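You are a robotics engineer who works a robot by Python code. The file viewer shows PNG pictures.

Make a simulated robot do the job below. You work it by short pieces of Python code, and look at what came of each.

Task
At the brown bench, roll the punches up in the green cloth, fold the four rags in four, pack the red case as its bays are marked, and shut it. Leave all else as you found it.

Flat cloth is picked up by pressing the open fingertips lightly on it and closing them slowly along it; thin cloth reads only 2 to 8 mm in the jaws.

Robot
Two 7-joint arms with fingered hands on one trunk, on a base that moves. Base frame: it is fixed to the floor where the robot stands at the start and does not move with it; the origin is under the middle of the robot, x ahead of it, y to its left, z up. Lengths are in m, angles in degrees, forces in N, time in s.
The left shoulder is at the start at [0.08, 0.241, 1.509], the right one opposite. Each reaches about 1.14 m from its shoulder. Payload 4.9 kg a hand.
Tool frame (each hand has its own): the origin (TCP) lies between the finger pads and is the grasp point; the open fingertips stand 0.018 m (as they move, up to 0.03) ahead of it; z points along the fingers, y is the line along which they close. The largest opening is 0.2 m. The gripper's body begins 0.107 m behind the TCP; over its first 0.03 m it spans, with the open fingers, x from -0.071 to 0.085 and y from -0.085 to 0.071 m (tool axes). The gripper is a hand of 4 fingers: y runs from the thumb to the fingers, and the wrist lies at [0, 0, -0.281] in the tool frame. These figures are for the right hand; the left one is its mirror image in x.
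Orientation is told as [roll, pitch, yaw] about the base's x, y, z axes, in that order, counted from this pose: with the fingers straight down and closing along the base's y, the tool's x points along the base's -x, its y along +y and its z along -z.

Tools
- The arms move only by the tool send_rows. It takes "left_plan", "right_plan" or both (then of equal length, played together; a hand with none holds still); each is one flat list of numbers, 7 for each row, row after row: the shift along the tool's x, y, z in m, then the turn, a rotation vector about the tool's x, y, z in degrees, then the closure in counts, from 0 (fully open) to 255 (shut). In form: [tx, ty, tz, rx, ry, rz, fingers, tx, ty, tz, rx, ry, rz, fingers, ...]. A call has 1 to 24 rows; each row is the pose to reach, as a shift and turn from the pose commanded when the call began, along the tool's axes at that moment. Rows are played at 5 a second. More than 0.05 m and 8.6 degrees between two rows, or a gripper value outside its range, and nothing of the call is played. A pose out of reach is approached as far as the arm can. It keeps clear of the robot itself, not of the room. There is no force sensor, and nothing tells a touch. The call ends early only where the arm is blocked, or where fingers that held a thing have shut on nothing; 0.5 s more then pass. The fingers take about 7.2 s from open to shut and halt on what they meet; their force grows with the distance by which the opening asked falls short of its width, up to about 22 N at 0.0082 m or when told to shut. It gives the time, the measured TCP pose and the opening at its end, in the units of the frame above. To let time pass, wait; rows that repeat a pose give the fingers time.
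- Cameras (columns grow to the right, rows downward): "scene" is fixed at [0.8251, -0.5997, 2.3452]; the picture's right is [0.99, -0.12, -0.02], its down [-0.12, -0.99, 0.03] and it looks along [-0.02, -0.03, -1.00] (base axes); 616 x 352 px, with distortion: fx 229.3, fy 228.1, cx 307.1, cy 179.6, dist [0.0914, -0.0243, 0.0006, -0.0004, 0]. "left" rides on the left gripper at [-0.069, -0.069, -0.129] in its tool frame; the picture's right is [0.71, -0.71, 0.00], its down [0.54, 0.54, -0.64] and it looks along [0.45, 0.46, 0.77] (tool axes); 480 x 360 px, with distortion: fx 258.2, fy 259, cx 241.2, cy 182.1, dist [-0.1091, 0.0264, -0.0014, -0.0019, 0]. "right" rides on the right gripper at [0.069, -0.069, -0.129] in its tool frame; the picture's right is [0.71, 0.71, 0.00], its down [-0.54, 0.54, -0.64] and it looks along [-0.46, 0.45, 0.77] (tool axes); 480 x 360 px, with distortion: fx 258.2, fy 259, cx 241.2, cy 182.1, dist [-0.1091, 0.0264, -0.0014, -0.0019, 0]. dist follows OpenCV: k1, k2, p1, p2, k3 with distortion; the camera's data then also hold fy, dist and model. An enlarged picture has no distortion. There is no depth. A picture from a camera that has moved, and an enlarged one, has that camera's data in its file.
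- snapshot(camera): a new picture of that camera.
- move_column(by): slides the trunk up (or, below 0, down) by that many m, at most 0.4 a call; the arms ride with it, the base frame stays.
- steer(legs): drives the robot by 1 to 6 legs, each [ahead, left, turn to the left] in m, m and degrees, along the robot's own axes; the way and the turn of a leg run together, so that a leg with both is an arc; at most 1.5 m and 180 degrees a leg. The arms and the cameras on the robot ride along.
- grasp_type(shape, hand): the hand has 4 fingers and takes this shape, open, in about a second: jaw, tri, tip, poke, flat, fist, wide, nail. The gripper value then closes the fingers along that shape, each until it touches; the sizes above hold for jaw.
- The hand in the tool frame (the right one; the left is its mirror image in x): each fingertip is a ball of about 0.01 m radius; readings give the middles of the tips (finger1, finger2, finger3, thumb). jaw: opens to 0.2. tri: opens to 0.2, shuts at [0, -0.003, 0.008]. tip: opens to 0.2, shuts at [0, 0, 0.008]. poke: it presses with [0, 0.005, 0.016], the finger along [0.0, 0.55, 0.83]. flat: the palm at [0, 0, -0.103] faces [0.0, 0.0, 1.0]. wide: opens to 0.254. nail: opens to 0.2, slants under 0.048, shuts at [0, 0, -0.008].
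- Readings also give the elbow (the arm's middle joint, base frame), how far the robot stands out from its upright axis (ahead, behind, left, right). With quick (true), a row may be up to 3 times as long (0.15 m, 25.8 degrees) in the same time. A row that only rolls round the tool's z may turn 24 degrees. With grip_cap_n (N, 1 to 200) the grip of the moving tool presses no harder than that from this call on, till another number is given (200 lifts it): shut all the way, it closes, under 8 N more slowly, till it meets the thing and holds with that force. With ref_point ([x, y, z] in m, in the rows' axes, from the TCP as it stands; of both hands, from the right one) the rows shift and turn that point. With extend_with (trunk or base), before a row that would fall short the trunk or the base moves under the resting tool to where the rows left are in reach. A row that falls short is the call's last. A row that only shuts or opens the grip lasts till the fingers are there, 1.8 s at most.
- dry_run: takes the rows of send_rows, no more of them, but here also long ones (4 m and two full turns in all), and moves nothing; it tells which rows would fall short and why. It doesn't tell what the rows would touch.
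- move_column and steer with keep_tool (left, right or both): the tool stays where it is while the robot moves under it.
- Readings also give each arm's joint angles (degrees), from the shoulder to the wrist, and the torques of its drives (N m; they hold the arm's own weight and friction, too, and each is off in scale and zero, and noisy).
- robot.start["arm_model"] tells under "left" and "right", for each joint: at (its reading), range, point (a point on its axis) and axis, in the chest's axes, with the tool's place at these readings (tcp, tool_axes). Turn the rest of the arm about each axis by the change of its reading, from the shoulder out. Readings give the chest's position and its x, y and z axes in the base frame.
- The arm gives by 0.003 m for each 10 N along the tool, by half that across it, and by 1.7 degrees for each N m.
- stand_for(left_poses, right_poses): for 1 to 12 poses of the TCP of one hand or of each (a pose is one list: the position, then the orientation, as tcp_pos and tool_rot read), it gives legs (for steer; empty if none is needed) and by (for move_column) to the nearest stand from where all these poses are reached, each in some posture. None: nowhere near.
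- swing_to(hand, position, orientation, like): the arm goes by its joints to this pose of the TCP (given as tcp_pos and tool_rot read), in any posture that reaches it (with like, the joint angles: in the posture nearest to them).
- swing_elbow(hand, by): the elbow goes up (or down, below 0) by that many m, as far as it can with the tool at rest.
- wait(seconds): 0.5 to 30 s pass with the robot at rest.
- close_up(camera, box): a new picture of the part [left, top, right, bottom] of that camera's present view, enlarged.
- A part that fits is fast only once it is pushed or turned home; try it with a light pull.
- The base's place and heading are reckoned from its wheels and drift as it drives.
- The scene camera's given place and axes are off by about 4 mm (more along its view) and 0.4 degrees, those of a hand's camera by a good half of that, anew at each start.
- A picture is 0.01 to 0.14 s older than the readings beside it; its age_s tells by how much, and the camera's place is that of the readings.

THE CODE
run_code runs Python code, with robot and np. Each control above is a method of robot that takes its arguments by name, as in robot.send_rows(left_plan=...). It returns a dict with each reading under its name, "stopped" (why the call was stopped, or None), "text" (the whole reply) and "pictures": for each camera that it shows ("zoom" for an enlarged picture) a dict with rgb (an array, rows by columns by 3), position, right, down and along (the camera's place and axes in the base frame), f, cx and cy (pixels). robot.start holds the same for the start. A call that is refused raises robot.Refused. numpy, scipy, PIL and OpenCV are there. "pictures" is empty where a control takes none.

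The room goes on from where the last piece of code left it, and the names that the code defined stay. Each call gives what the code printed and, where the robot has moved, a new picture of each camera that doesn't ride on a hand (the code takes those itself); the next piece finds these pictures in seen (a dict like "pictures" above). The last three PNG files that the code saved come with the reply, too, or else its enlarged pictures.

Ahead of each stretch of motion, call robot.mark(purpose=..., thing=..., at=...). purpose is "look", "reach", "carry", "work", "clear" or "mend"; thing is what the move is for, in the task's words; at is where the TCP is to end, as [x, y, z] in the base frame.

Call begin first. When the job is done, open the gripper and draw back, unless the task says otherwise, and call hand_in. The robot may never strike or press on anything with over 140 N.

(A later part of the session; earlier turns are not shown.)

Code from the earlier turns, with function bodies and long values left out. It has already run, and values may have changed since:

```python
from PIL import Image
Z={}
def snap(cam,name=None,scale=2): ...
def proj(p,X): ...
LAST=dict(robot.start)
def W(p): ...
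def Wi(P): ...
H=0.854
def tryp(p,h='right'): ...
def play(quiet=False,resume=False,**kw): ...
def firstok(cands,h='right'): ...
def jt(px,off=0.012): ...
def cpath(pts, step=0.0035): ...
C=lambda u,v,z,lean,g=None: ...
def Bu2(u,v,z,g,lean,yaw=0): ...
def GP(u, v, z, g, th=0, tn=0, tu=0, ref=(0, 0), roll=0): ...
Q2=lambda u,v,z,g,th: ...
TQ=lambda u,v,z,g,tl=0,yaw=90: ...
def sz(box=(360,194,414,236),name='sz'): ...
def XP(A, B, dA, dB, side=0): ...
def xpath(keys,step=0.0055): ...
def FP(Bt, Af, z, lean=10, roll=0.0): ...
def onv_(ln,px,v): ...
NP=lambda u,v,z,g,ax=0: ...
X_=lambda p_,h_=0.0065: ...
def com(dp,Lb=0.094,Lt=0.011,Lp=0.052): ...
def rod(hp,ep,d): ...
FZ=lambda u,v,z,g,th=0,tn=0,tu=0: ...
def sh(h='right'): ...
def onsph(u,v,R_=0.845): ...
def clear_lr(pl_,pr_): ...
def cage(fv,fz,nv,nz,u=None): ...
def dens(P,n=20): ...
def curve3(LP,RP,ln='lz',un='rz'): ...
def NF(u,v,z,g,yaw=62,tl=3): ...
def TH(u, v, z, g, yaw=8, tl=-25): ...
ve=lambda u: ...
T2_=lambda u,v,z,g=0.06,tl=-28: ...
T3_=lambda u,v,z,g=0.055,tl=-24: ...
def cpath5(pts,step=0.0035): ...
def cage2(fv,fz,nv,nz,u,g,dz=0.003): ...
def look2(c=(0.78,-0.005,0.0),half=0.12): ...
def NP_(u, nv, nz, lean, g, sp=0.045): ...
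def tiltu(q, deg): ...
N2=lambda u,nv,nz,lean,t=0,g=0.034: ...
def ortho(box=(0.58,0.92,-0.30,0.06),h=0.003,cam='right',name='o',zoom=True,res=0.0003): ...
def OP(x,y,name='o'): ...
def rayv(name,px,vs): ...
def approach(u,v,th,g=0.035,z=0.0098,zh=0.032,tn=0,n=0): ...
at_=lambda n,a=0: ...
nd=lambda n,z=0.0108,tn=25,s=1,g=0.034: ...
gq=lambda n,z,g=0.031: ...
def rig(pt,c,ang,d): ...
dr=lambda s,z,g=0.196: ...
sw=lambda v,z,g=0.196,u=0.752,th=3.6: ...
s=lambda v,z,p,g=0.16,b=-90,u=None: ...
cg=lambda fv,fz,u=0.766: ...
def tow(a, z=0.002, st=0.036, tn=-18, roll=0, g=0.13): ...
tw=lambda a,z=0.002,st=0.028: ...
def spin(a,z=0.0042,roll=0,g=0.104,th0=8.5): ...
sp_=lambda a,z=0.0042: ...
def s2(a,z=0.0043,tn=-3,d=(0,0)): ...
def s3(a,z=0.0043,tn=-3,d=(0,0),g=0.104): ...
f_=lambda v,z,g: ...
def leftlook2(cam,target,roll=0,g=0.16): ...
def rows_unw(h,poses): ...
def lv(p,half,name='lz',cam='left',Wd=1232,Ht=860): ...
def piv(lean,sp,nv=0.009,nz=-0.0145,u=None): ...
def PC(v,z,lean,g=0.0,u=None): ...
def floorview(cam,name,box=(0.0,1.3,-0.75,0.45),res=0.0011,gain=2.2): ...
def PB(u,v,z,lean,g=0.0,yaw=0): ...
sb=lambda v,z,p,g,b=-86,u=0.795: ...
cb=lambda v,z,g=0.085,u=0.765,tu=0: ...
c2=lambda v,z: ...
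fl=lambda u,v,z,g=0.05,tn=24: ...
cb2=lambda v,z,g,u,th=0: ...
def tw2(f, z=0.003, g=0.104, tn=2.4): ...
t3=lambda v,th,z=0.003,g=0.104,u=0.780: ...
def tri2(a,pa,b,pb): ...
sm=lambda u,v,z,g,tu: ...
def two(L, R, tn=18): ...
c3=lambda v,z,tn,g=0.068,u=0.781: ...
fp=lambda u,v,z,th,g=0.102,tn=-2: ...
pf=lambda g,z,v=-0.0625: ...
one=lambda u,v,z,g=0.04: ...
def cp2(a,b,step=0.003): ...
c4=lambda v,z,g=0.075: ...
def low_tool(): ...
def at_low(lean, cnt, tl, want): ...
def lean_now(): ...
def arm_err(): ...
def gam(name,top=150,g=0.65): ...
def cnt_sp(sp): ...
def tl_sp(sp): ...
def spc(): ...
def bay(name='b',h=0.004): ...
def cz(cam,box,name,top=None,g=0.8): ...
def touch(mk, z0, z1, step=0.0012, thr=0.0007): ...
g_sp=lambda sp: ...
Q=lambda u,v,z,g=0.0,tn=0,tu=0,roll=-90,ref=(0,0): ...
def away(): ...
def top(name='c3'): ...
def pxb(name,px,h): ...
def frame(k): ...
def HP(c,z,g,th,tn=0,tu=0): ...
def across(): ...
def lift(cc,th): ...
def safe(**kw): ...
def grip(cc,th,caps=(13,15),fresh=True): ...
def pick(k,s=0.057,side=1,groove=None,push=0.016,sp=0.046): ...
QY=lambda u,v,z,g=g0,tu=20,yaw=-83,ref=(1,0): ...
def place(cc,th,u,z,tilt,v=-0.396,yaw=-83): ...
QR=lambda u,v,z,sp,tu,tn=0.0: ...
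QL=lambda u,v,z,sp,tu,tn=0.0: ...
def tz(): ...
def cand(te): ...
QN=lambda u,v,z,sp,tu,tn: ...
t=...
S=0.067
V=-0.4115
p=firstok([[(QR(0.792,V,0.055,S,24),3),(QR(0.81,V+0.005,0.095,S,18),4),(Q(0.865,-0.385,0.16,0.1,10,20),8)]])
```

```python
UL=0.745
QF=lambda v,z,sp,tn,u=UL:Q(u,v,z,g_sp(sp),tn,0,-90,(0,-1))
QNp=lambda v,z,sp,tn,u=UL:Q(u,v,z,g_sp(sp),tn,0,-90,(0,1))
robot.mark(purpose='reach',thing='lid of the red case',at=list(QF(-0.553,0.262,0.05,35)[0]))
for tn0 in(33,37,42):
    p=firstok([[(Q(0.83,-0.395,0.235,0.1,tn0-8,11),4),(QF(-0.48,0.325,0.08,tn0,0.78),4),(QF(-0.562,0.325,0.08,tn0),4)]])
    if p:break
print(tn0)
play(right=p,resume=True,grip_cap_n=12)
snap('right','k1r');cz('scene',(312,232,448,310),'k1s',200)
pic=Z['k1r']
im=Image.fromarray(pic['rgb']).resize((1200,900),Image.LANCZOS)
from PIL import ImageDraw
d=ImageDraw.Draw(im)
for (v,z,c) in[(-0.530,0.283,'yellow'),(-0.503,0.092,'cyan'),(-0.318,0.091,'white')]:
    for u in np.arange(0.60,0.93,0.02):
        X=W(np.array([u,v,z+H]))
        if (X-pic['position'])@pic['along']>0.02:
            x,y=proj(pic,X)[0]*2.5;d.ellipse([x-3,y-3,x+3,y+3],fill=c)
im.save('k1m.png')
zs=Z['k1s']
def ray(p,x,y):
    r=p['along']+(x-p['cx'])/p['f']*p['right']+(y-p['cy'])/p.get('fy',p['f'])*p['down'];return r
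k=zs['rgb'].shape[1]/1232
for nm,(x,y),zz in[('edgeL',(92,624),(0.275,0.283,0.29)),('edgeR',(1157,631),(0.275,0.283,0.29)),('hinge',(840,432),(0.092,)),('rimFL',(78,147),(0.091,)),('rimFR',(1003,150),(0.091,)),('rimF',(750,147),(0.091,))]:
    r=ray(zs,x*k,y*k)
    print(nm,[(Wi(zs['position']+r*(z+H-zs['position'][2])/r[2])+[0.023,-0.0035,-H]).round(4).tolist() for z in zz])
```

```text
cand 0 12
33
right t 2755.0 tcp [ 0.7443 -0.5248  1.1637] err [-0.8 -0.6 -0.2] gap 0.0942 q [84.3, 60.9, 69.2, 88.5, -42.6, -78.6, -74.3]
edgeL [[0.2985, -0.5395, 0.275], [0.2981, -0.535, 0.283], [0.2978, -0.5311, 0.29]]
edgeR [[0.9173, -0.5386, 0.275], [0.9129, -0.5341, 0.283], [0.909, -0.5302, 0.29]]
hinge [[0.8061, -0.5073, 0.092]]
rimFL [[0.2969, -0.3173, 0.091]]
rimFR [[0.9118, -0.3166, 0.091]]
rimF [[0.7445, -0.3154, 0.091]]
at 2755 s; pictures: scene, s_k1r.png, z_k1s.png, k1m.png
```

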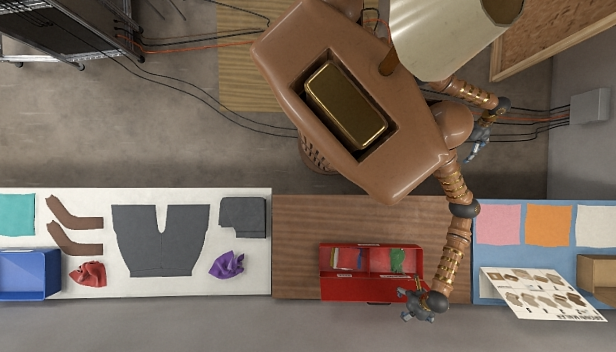

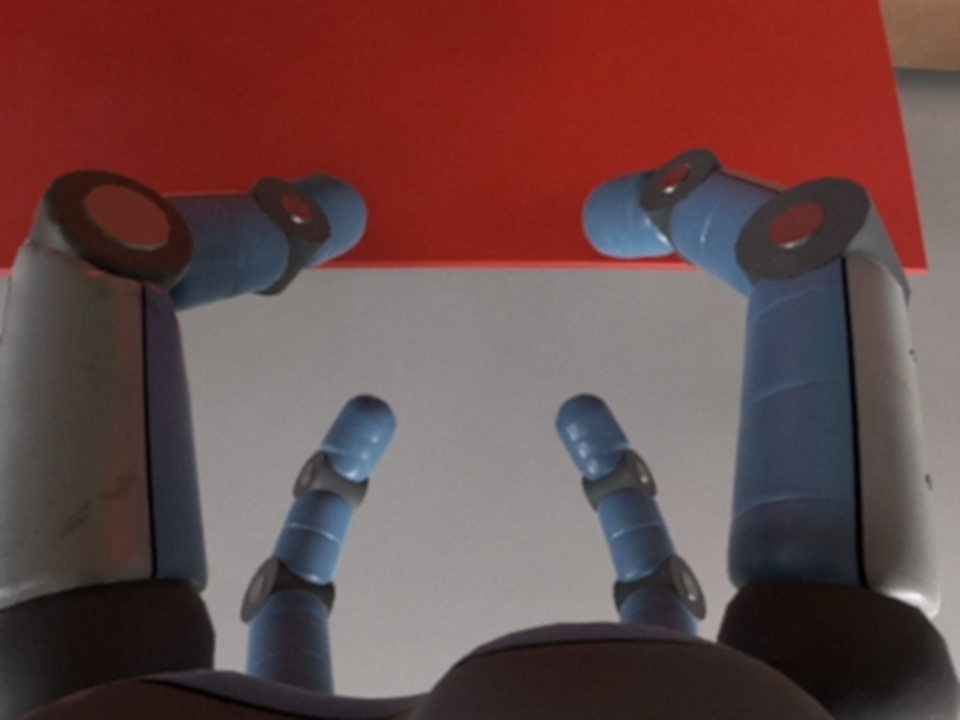

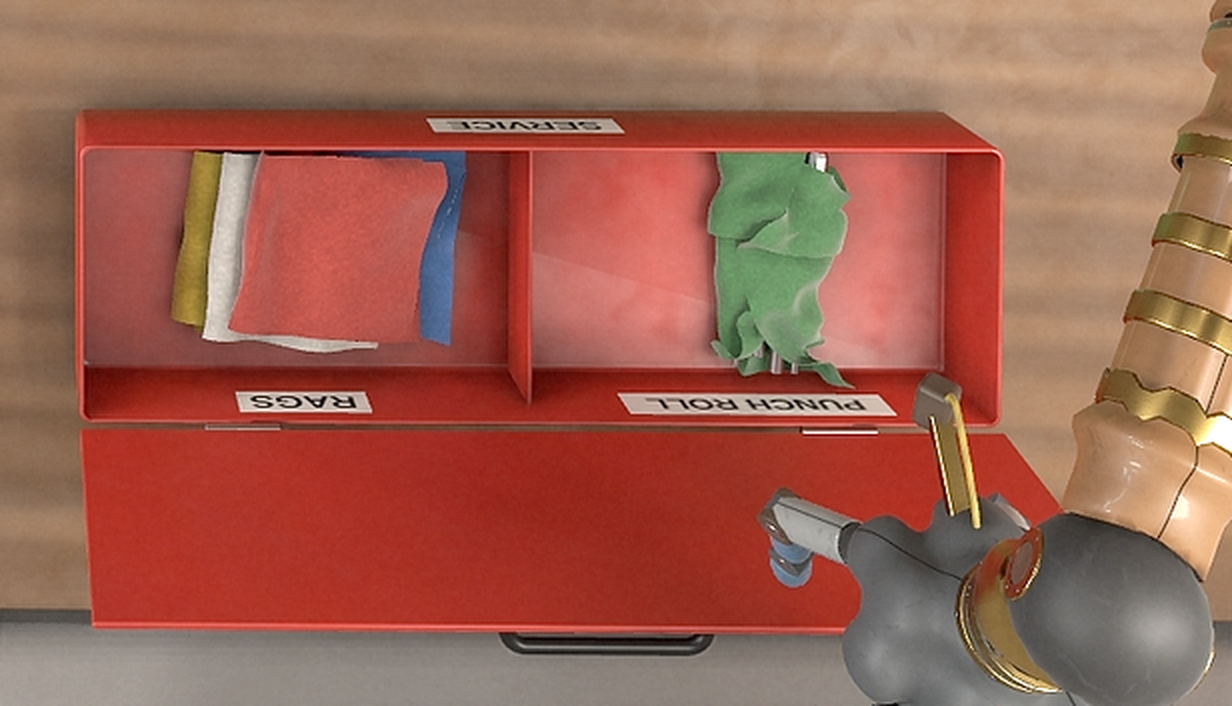

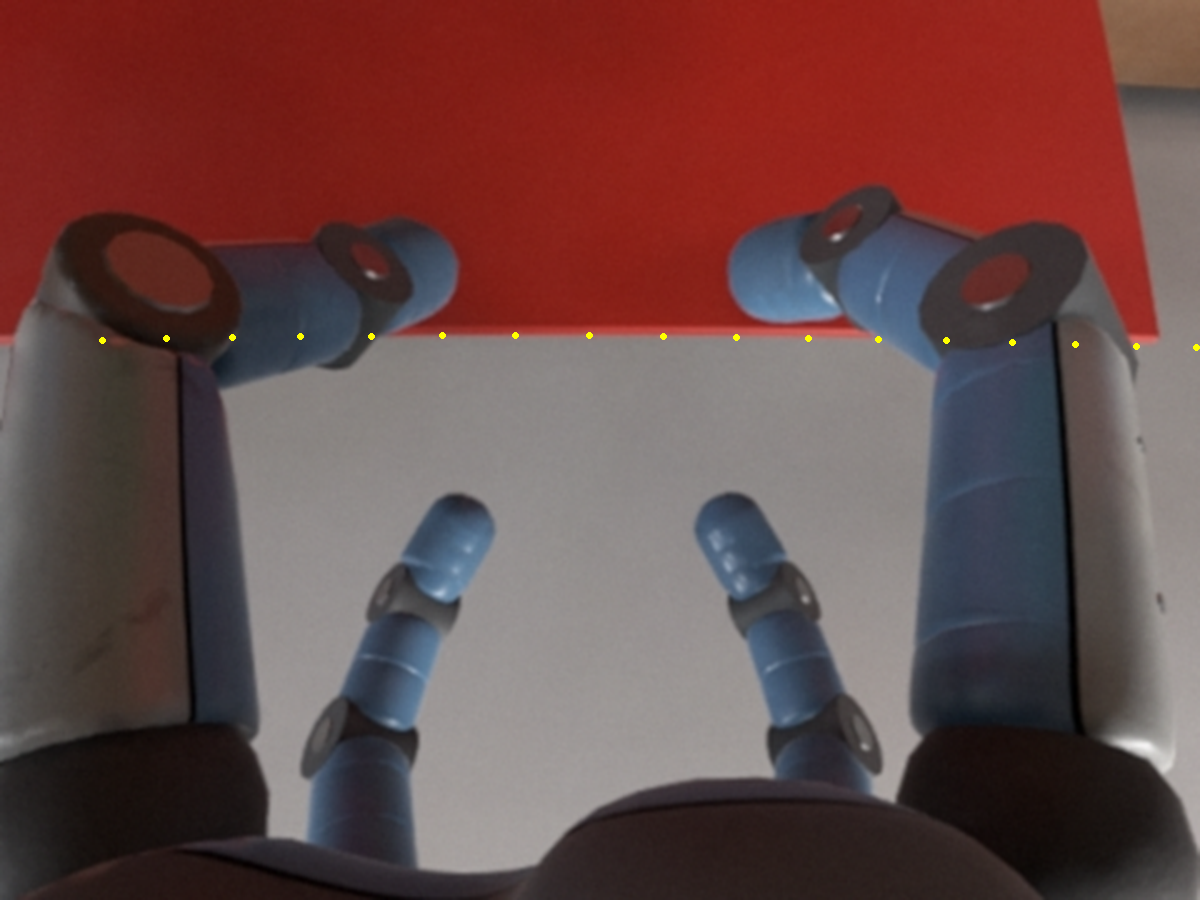

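```python
hv,hz=-0.507,0.093
def LP(th,r,n,sp,tn):
    a=np.radians(th);return QNp(hv+r*np.cos(a)+n*np.sin(a),hz+r*np.sin(a)-n*np.cos(a),sp,tn)
robot.mark(purpose='reach',thing='lid of the red case',at=list(LP(98,0.138,0.015,0.045,33)[0]))
p=firstok([[(LP(98,0.150,0.026,0.064,33),5),(LP(98,0.138,0.015,0.046,33),6)]])
ths=np.linspace(98,22,21)[1:]
arc=[LP(t,np.interp(t,[22,57,98],[0.171,0.165,0.138]),np.interp(t,[22,80,98],[0.012,0.013,0.015]),np.interp(t,[22,57,98],[0.037,0.035,0.046]),np.interp(t,[12,57],[52,33])) for t in ths]
ok=tryp(p+arc);print(ok)
if ok:
    play(right=p,resume=True,grip_cap_n=12);print(across(),arm_err());snap('right','k2ar')
    robot.mark(purpose='work',thing='shut the lid of the red case',at=list(arc[-1][0]))
    play(right=arc[:6],resume=True);print(across(),arm_err());snap('right','k2br')
    if np.linalg.norm(arm_err())<0.006:
        play(right=arc[6:],resume=True);print(across(),arm_err())
    snap('right','k2cr');cz('scene',(312,232,448,310),'k2s',200);lv((0.7,-0.40,0.12),0.33,'k2l')
```

```text
cand 0 11
True
right t 2757.6 tcp [ 0.7453 -0.5262  1.1051] err [0.3 0.1 0.1] gap 0.0477 q [84.1, 57.2, 71.5, 85.6, -39.5, -73.7, -73.1]
(np.float64(0.0449), np.float64(0.0453), np.float64(0.0457), np.float64(0.0458)) [0.0003 0.0001 0.0001]
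right t 2759.4 tcp [ 0.7452 -0.4676  1.1092] err [ 0.2  0.2 -0. ] gap 0.0369 q [76.9, 53.9, 74.3, 97.3, -37.6, -78.5, -75.4]
(np.float64(0.0397), np.float64(0.04), np.float64(0.0409), np.float64(0.0397)) [ 0.0002  0.0002 -0.    ]
right t 2762.7 tcp [ 0.7458 -0.3502  1.0177] err [ 0.8  0.2 -1.3] gap 0.033 q [44.1, 34.2, 99.6, 114.9, -15.1, -61.4, -71.1]
(np.float64(0.0331), np.float64(0.0282), np.float64(0.0318), np.float64(0.0317)) [ 0.0008  0.0003 -0.0013]
at 2763 s; pictures: scene, s_k2cr.png, z_k2s.png, z_k2l.png
```

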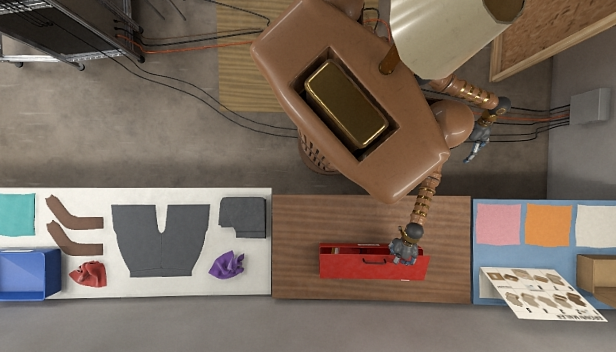

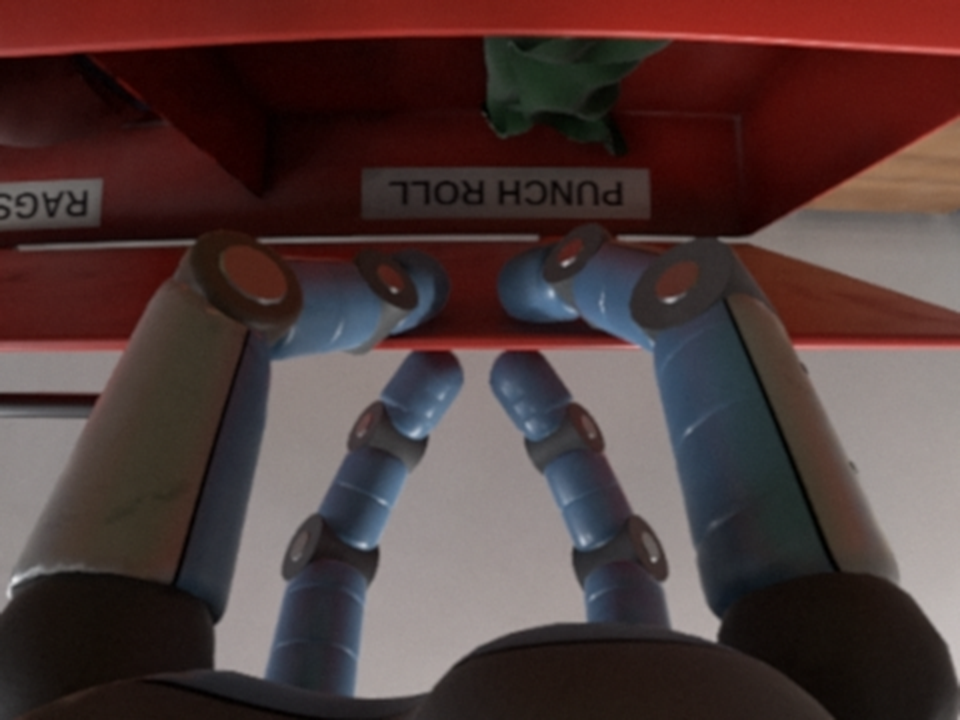

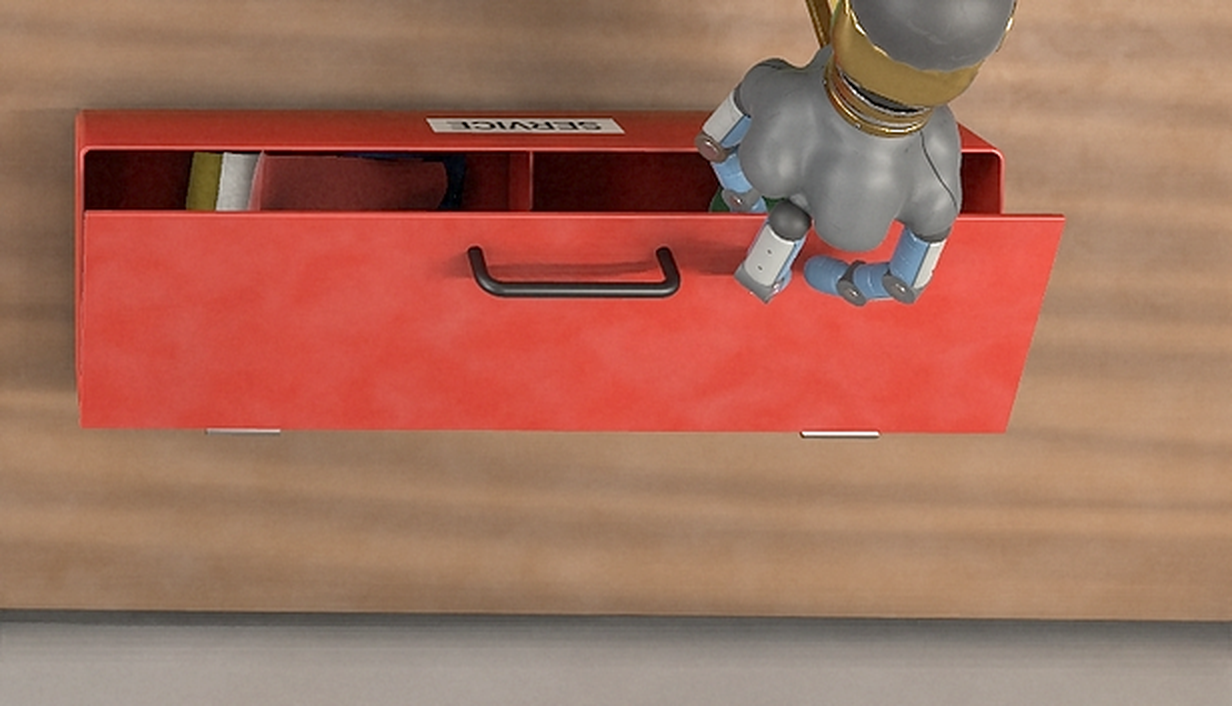

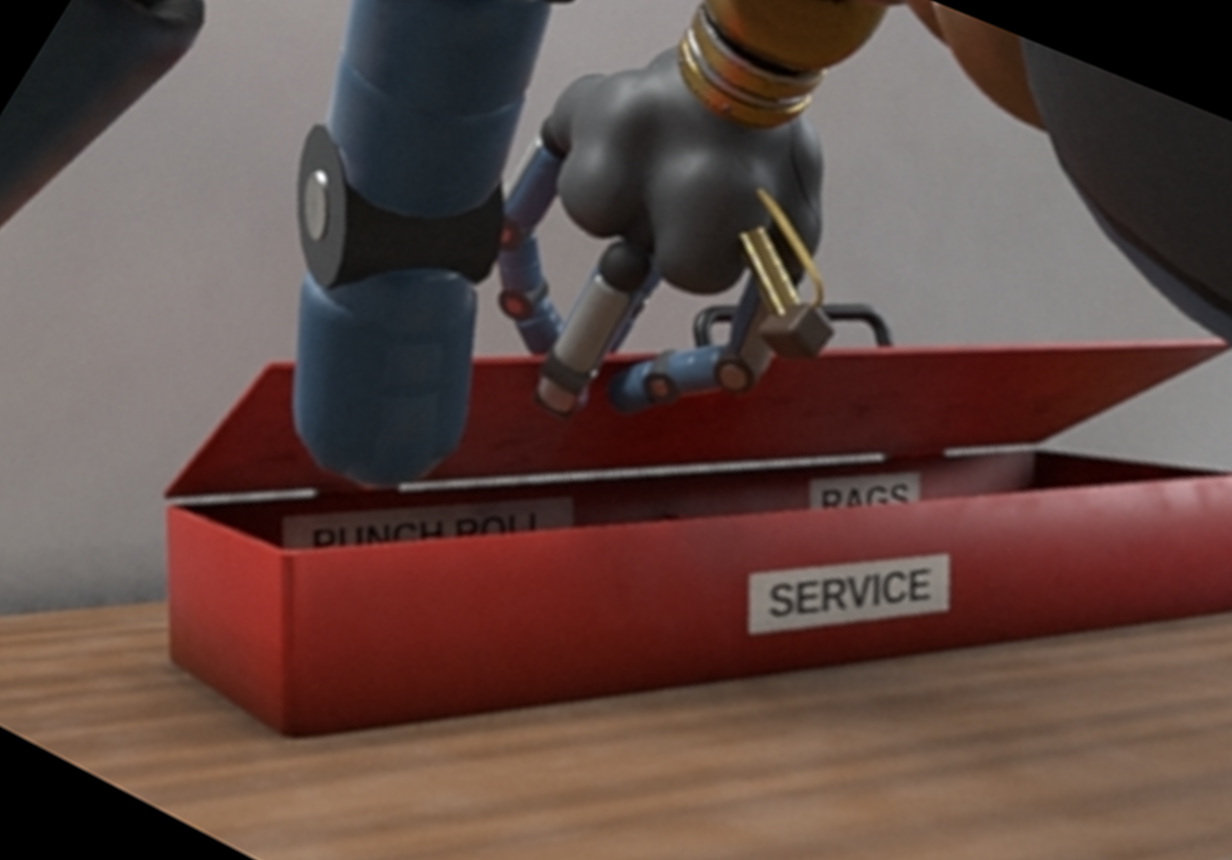

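```python
robot.mark(purpose='work',thing='shut the lid of the red case',at=list(QNp(-0.298,0.095,0.04,46)[0]))
p=firstok([[(QNp(-0.333,0.128,0.038,tn),3),(QNp(-0.325,0.114,0.038,tn),3),(QNp(-0.320,0.1055,0.039,tn),3),(QNp(-0.314,0.1045,0.04,tn),2),(QNp(-0.309,0.1015,0.04,tn),3),(QNp(-0.3045,0.097,0.04,tn),3),(QNp(-0.298,0.095,0.04,tn),3),(QNp(-0.285,0.106,0.04,tn),2)] for tn in(47,42)])
play(right=p,resume=True,grip_cap_n=12);print(across(),arm_err())
cz('scene',(312,232,448,310),'k3s',200);lv((0.7,-0.40,0.09),0.3,'k3l');snap('right','k3r')
```

```text
cand 0 22
right t 2767.7 tcp [ 0.7451 -0.2925  0.98  ] err [ 0.2  0.3 -0.1] gap 0.0384 q [30.7, 34.6, 113.5, 118.4, -12.5, -58.0, -71.6]
(np.float64(0.0402), np.float64(0.0398), np.float64(0.04), np.float64(0.0407)) [ 0.0001  0.0003 -0.0001]
at 2768 s; pictures: scene, z_k3s.png, z_k3l.png, s_k3r.png
```

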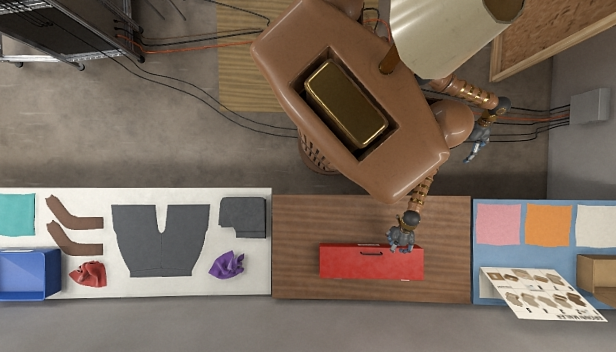

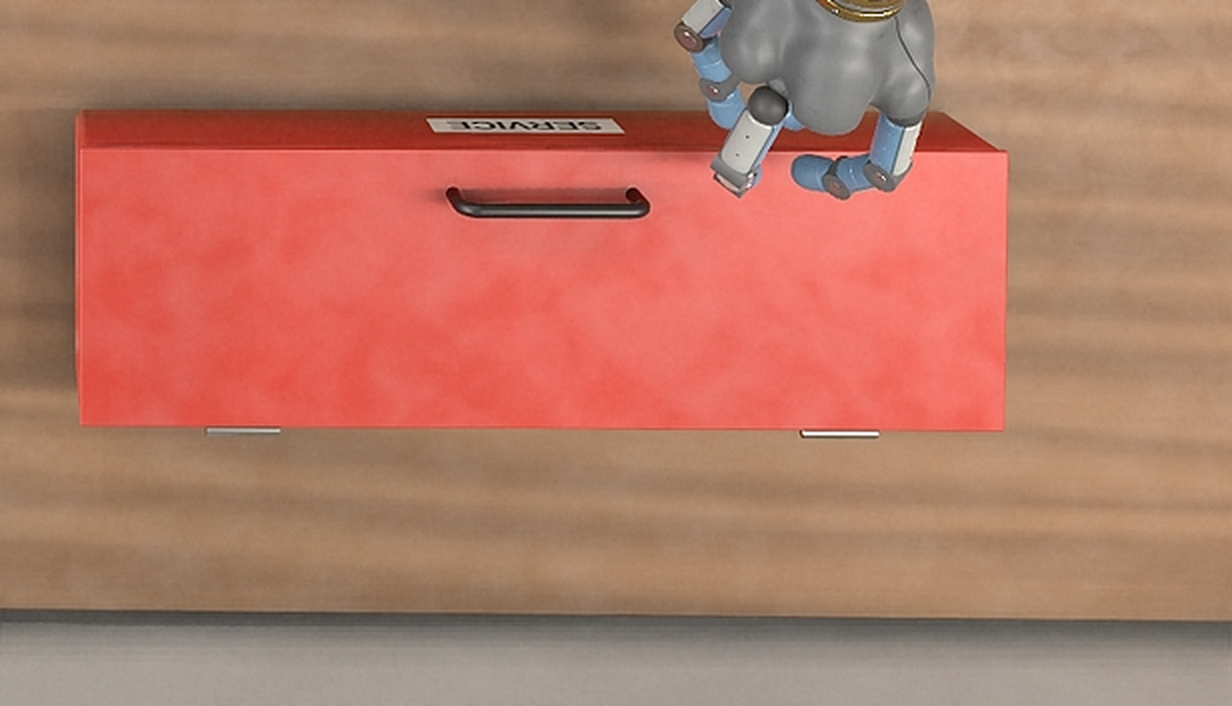

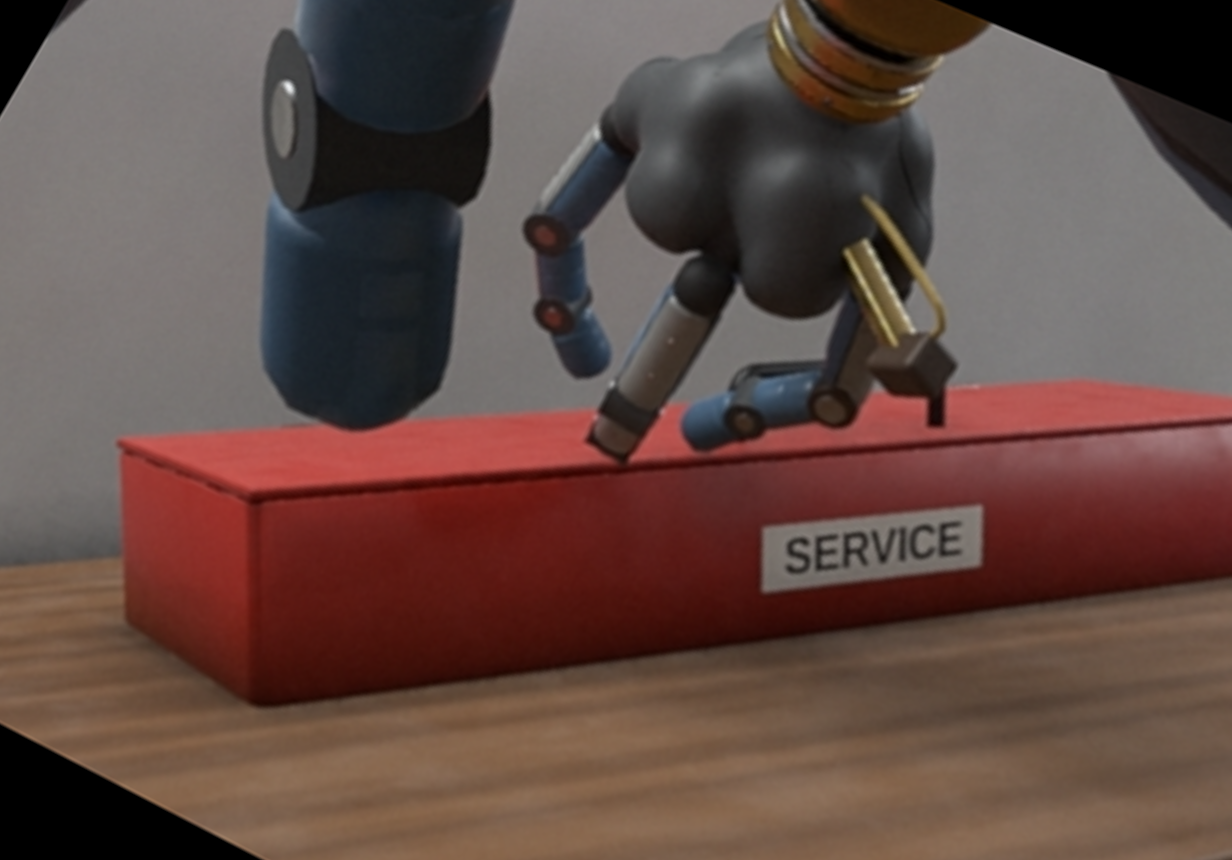

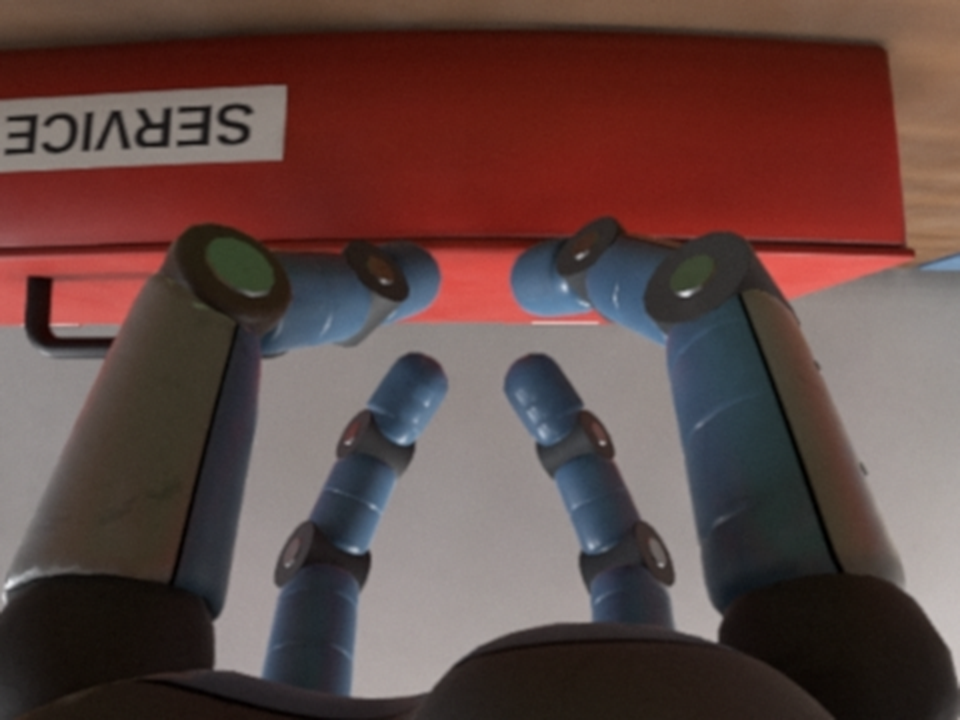

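```python
tgt=Q(0.80,-0.21,0.27,0.2,28,0)
robot.mark(purpose='clear',thing='red case',at=list(tgt[0]))
p=firstok([[(Q(0.765,-0.265,0.185,0.09,40,0),8),(tgt,12)],[(Q(0.765,-0.275,0.185,0.09,38,0),8),(Q(0.80,-0.26,0.28,0.2,28,0),12)]])
play(right=p,resume=True)
now=robot.snapshot(camera='scene')['pictures']['scene']['rgb'];st=robot.start['pictures']['scene']['rgb']
Image.fromarray(np.vstack([st,now])).resize((1232,1408),Image.LANCZOS).save('cmp.png')
cz('scene',(262,184,484,311),'k4s',200);lv((0.62,-0.40,0.07),0.36,'k4l')
print(LAST['right_finger_gap'],LAST['left_finger_gap'])
```

```text
cand 0 20
right t 2772.5 tcp [ 0.7996 -0.206   1.1314] err [-0.4  0.3  0.3] gap 0.2001 q [40.7, 48.7, 89.6, 133.9, -42.7, -93.6, -74.5]
0.2001 0.159
at 2773 s; pictures: scene, cmp.png, z_k4s.png, z_k4l.png
```

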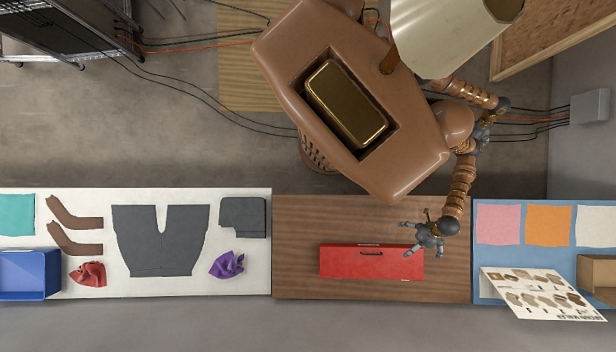

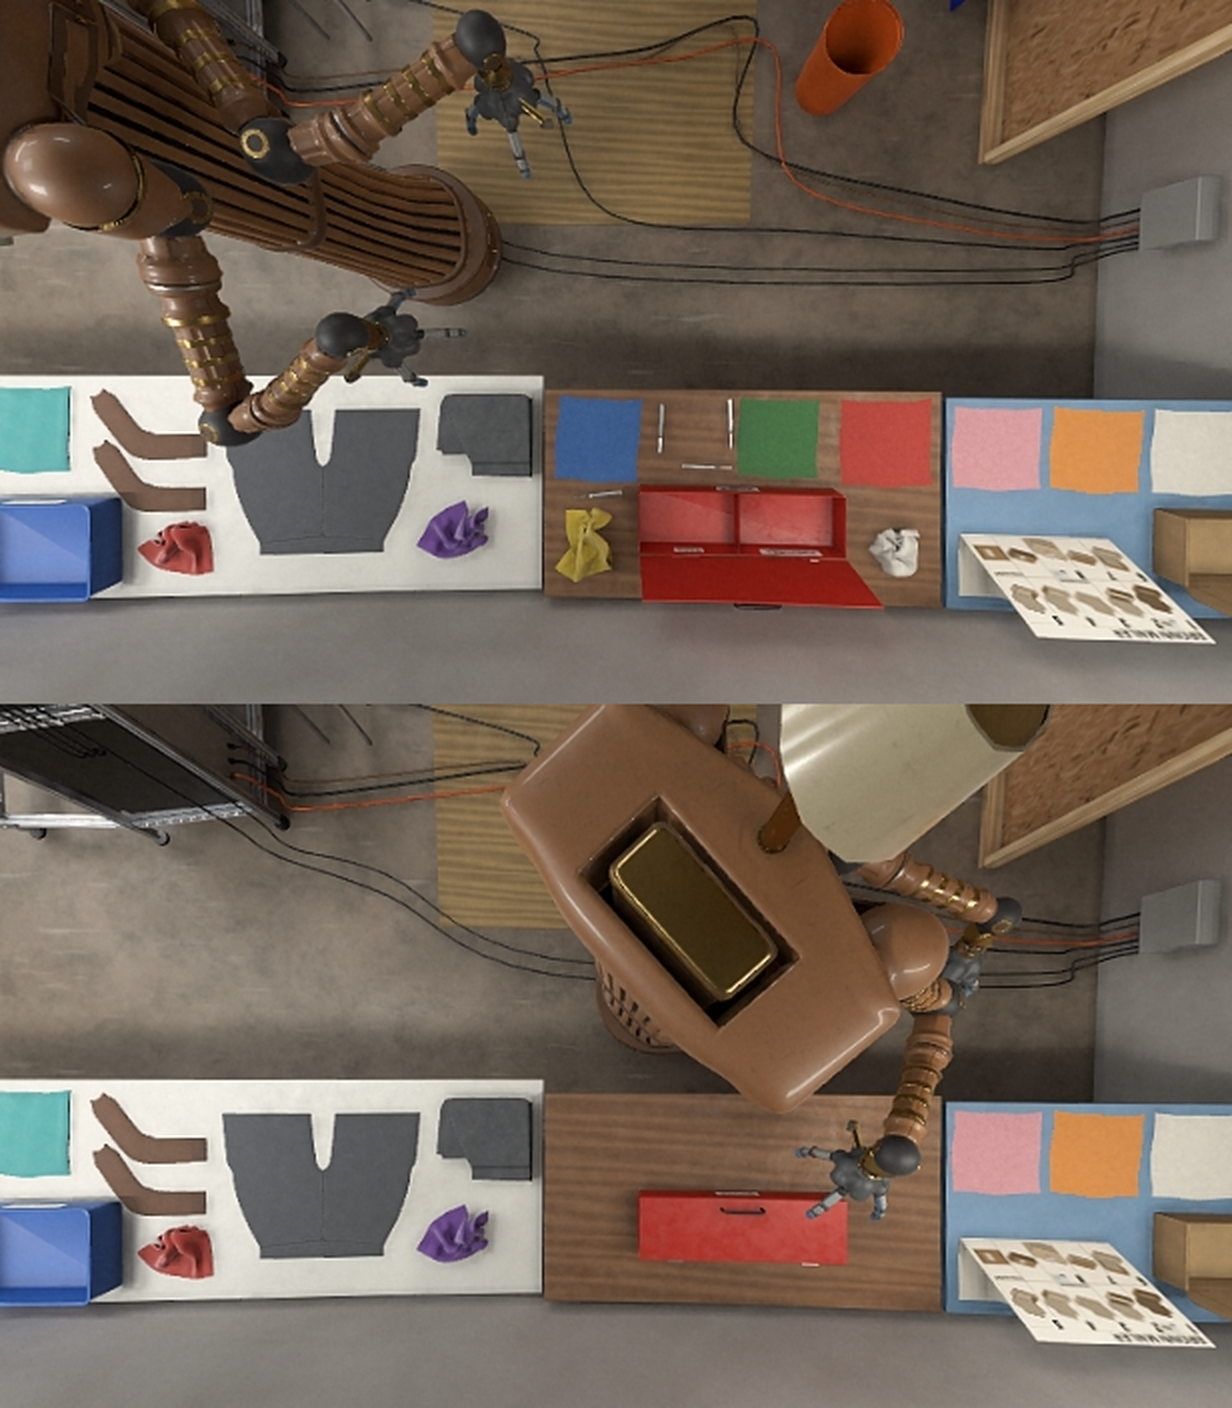

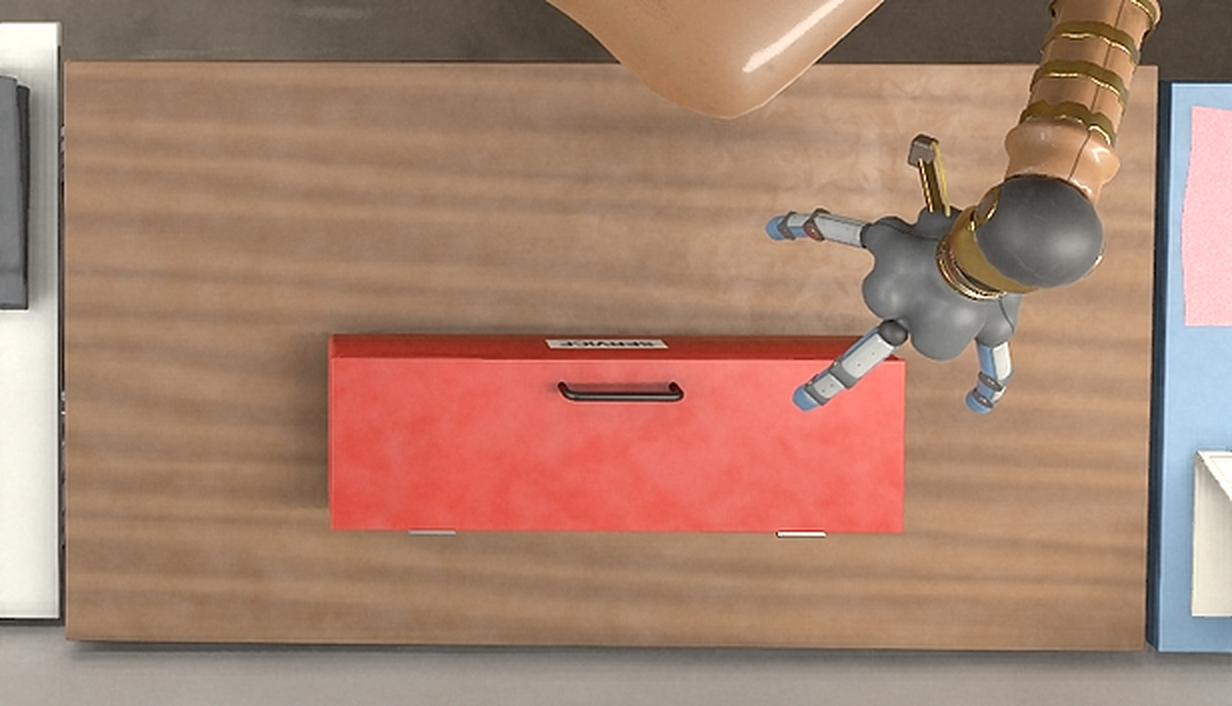

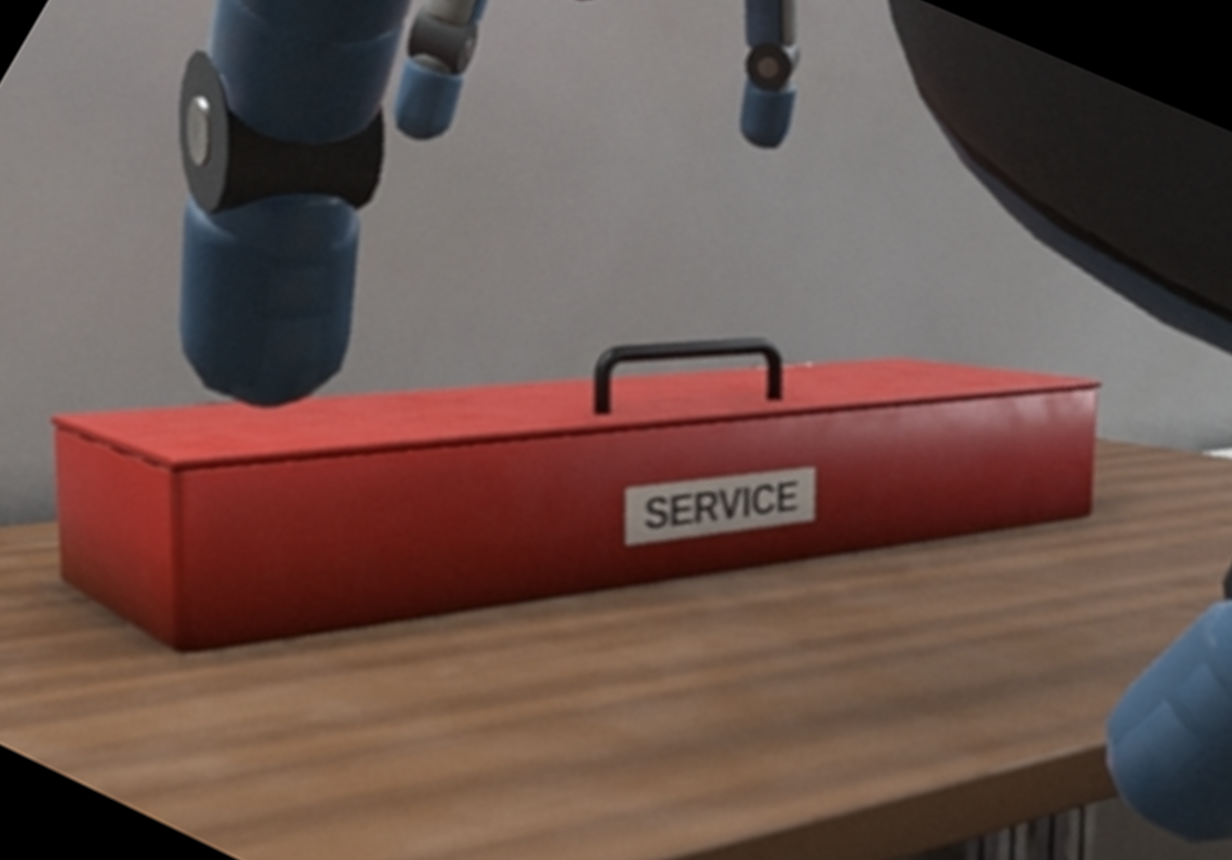

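Request:
hand_in()

```text
Handed in.
```

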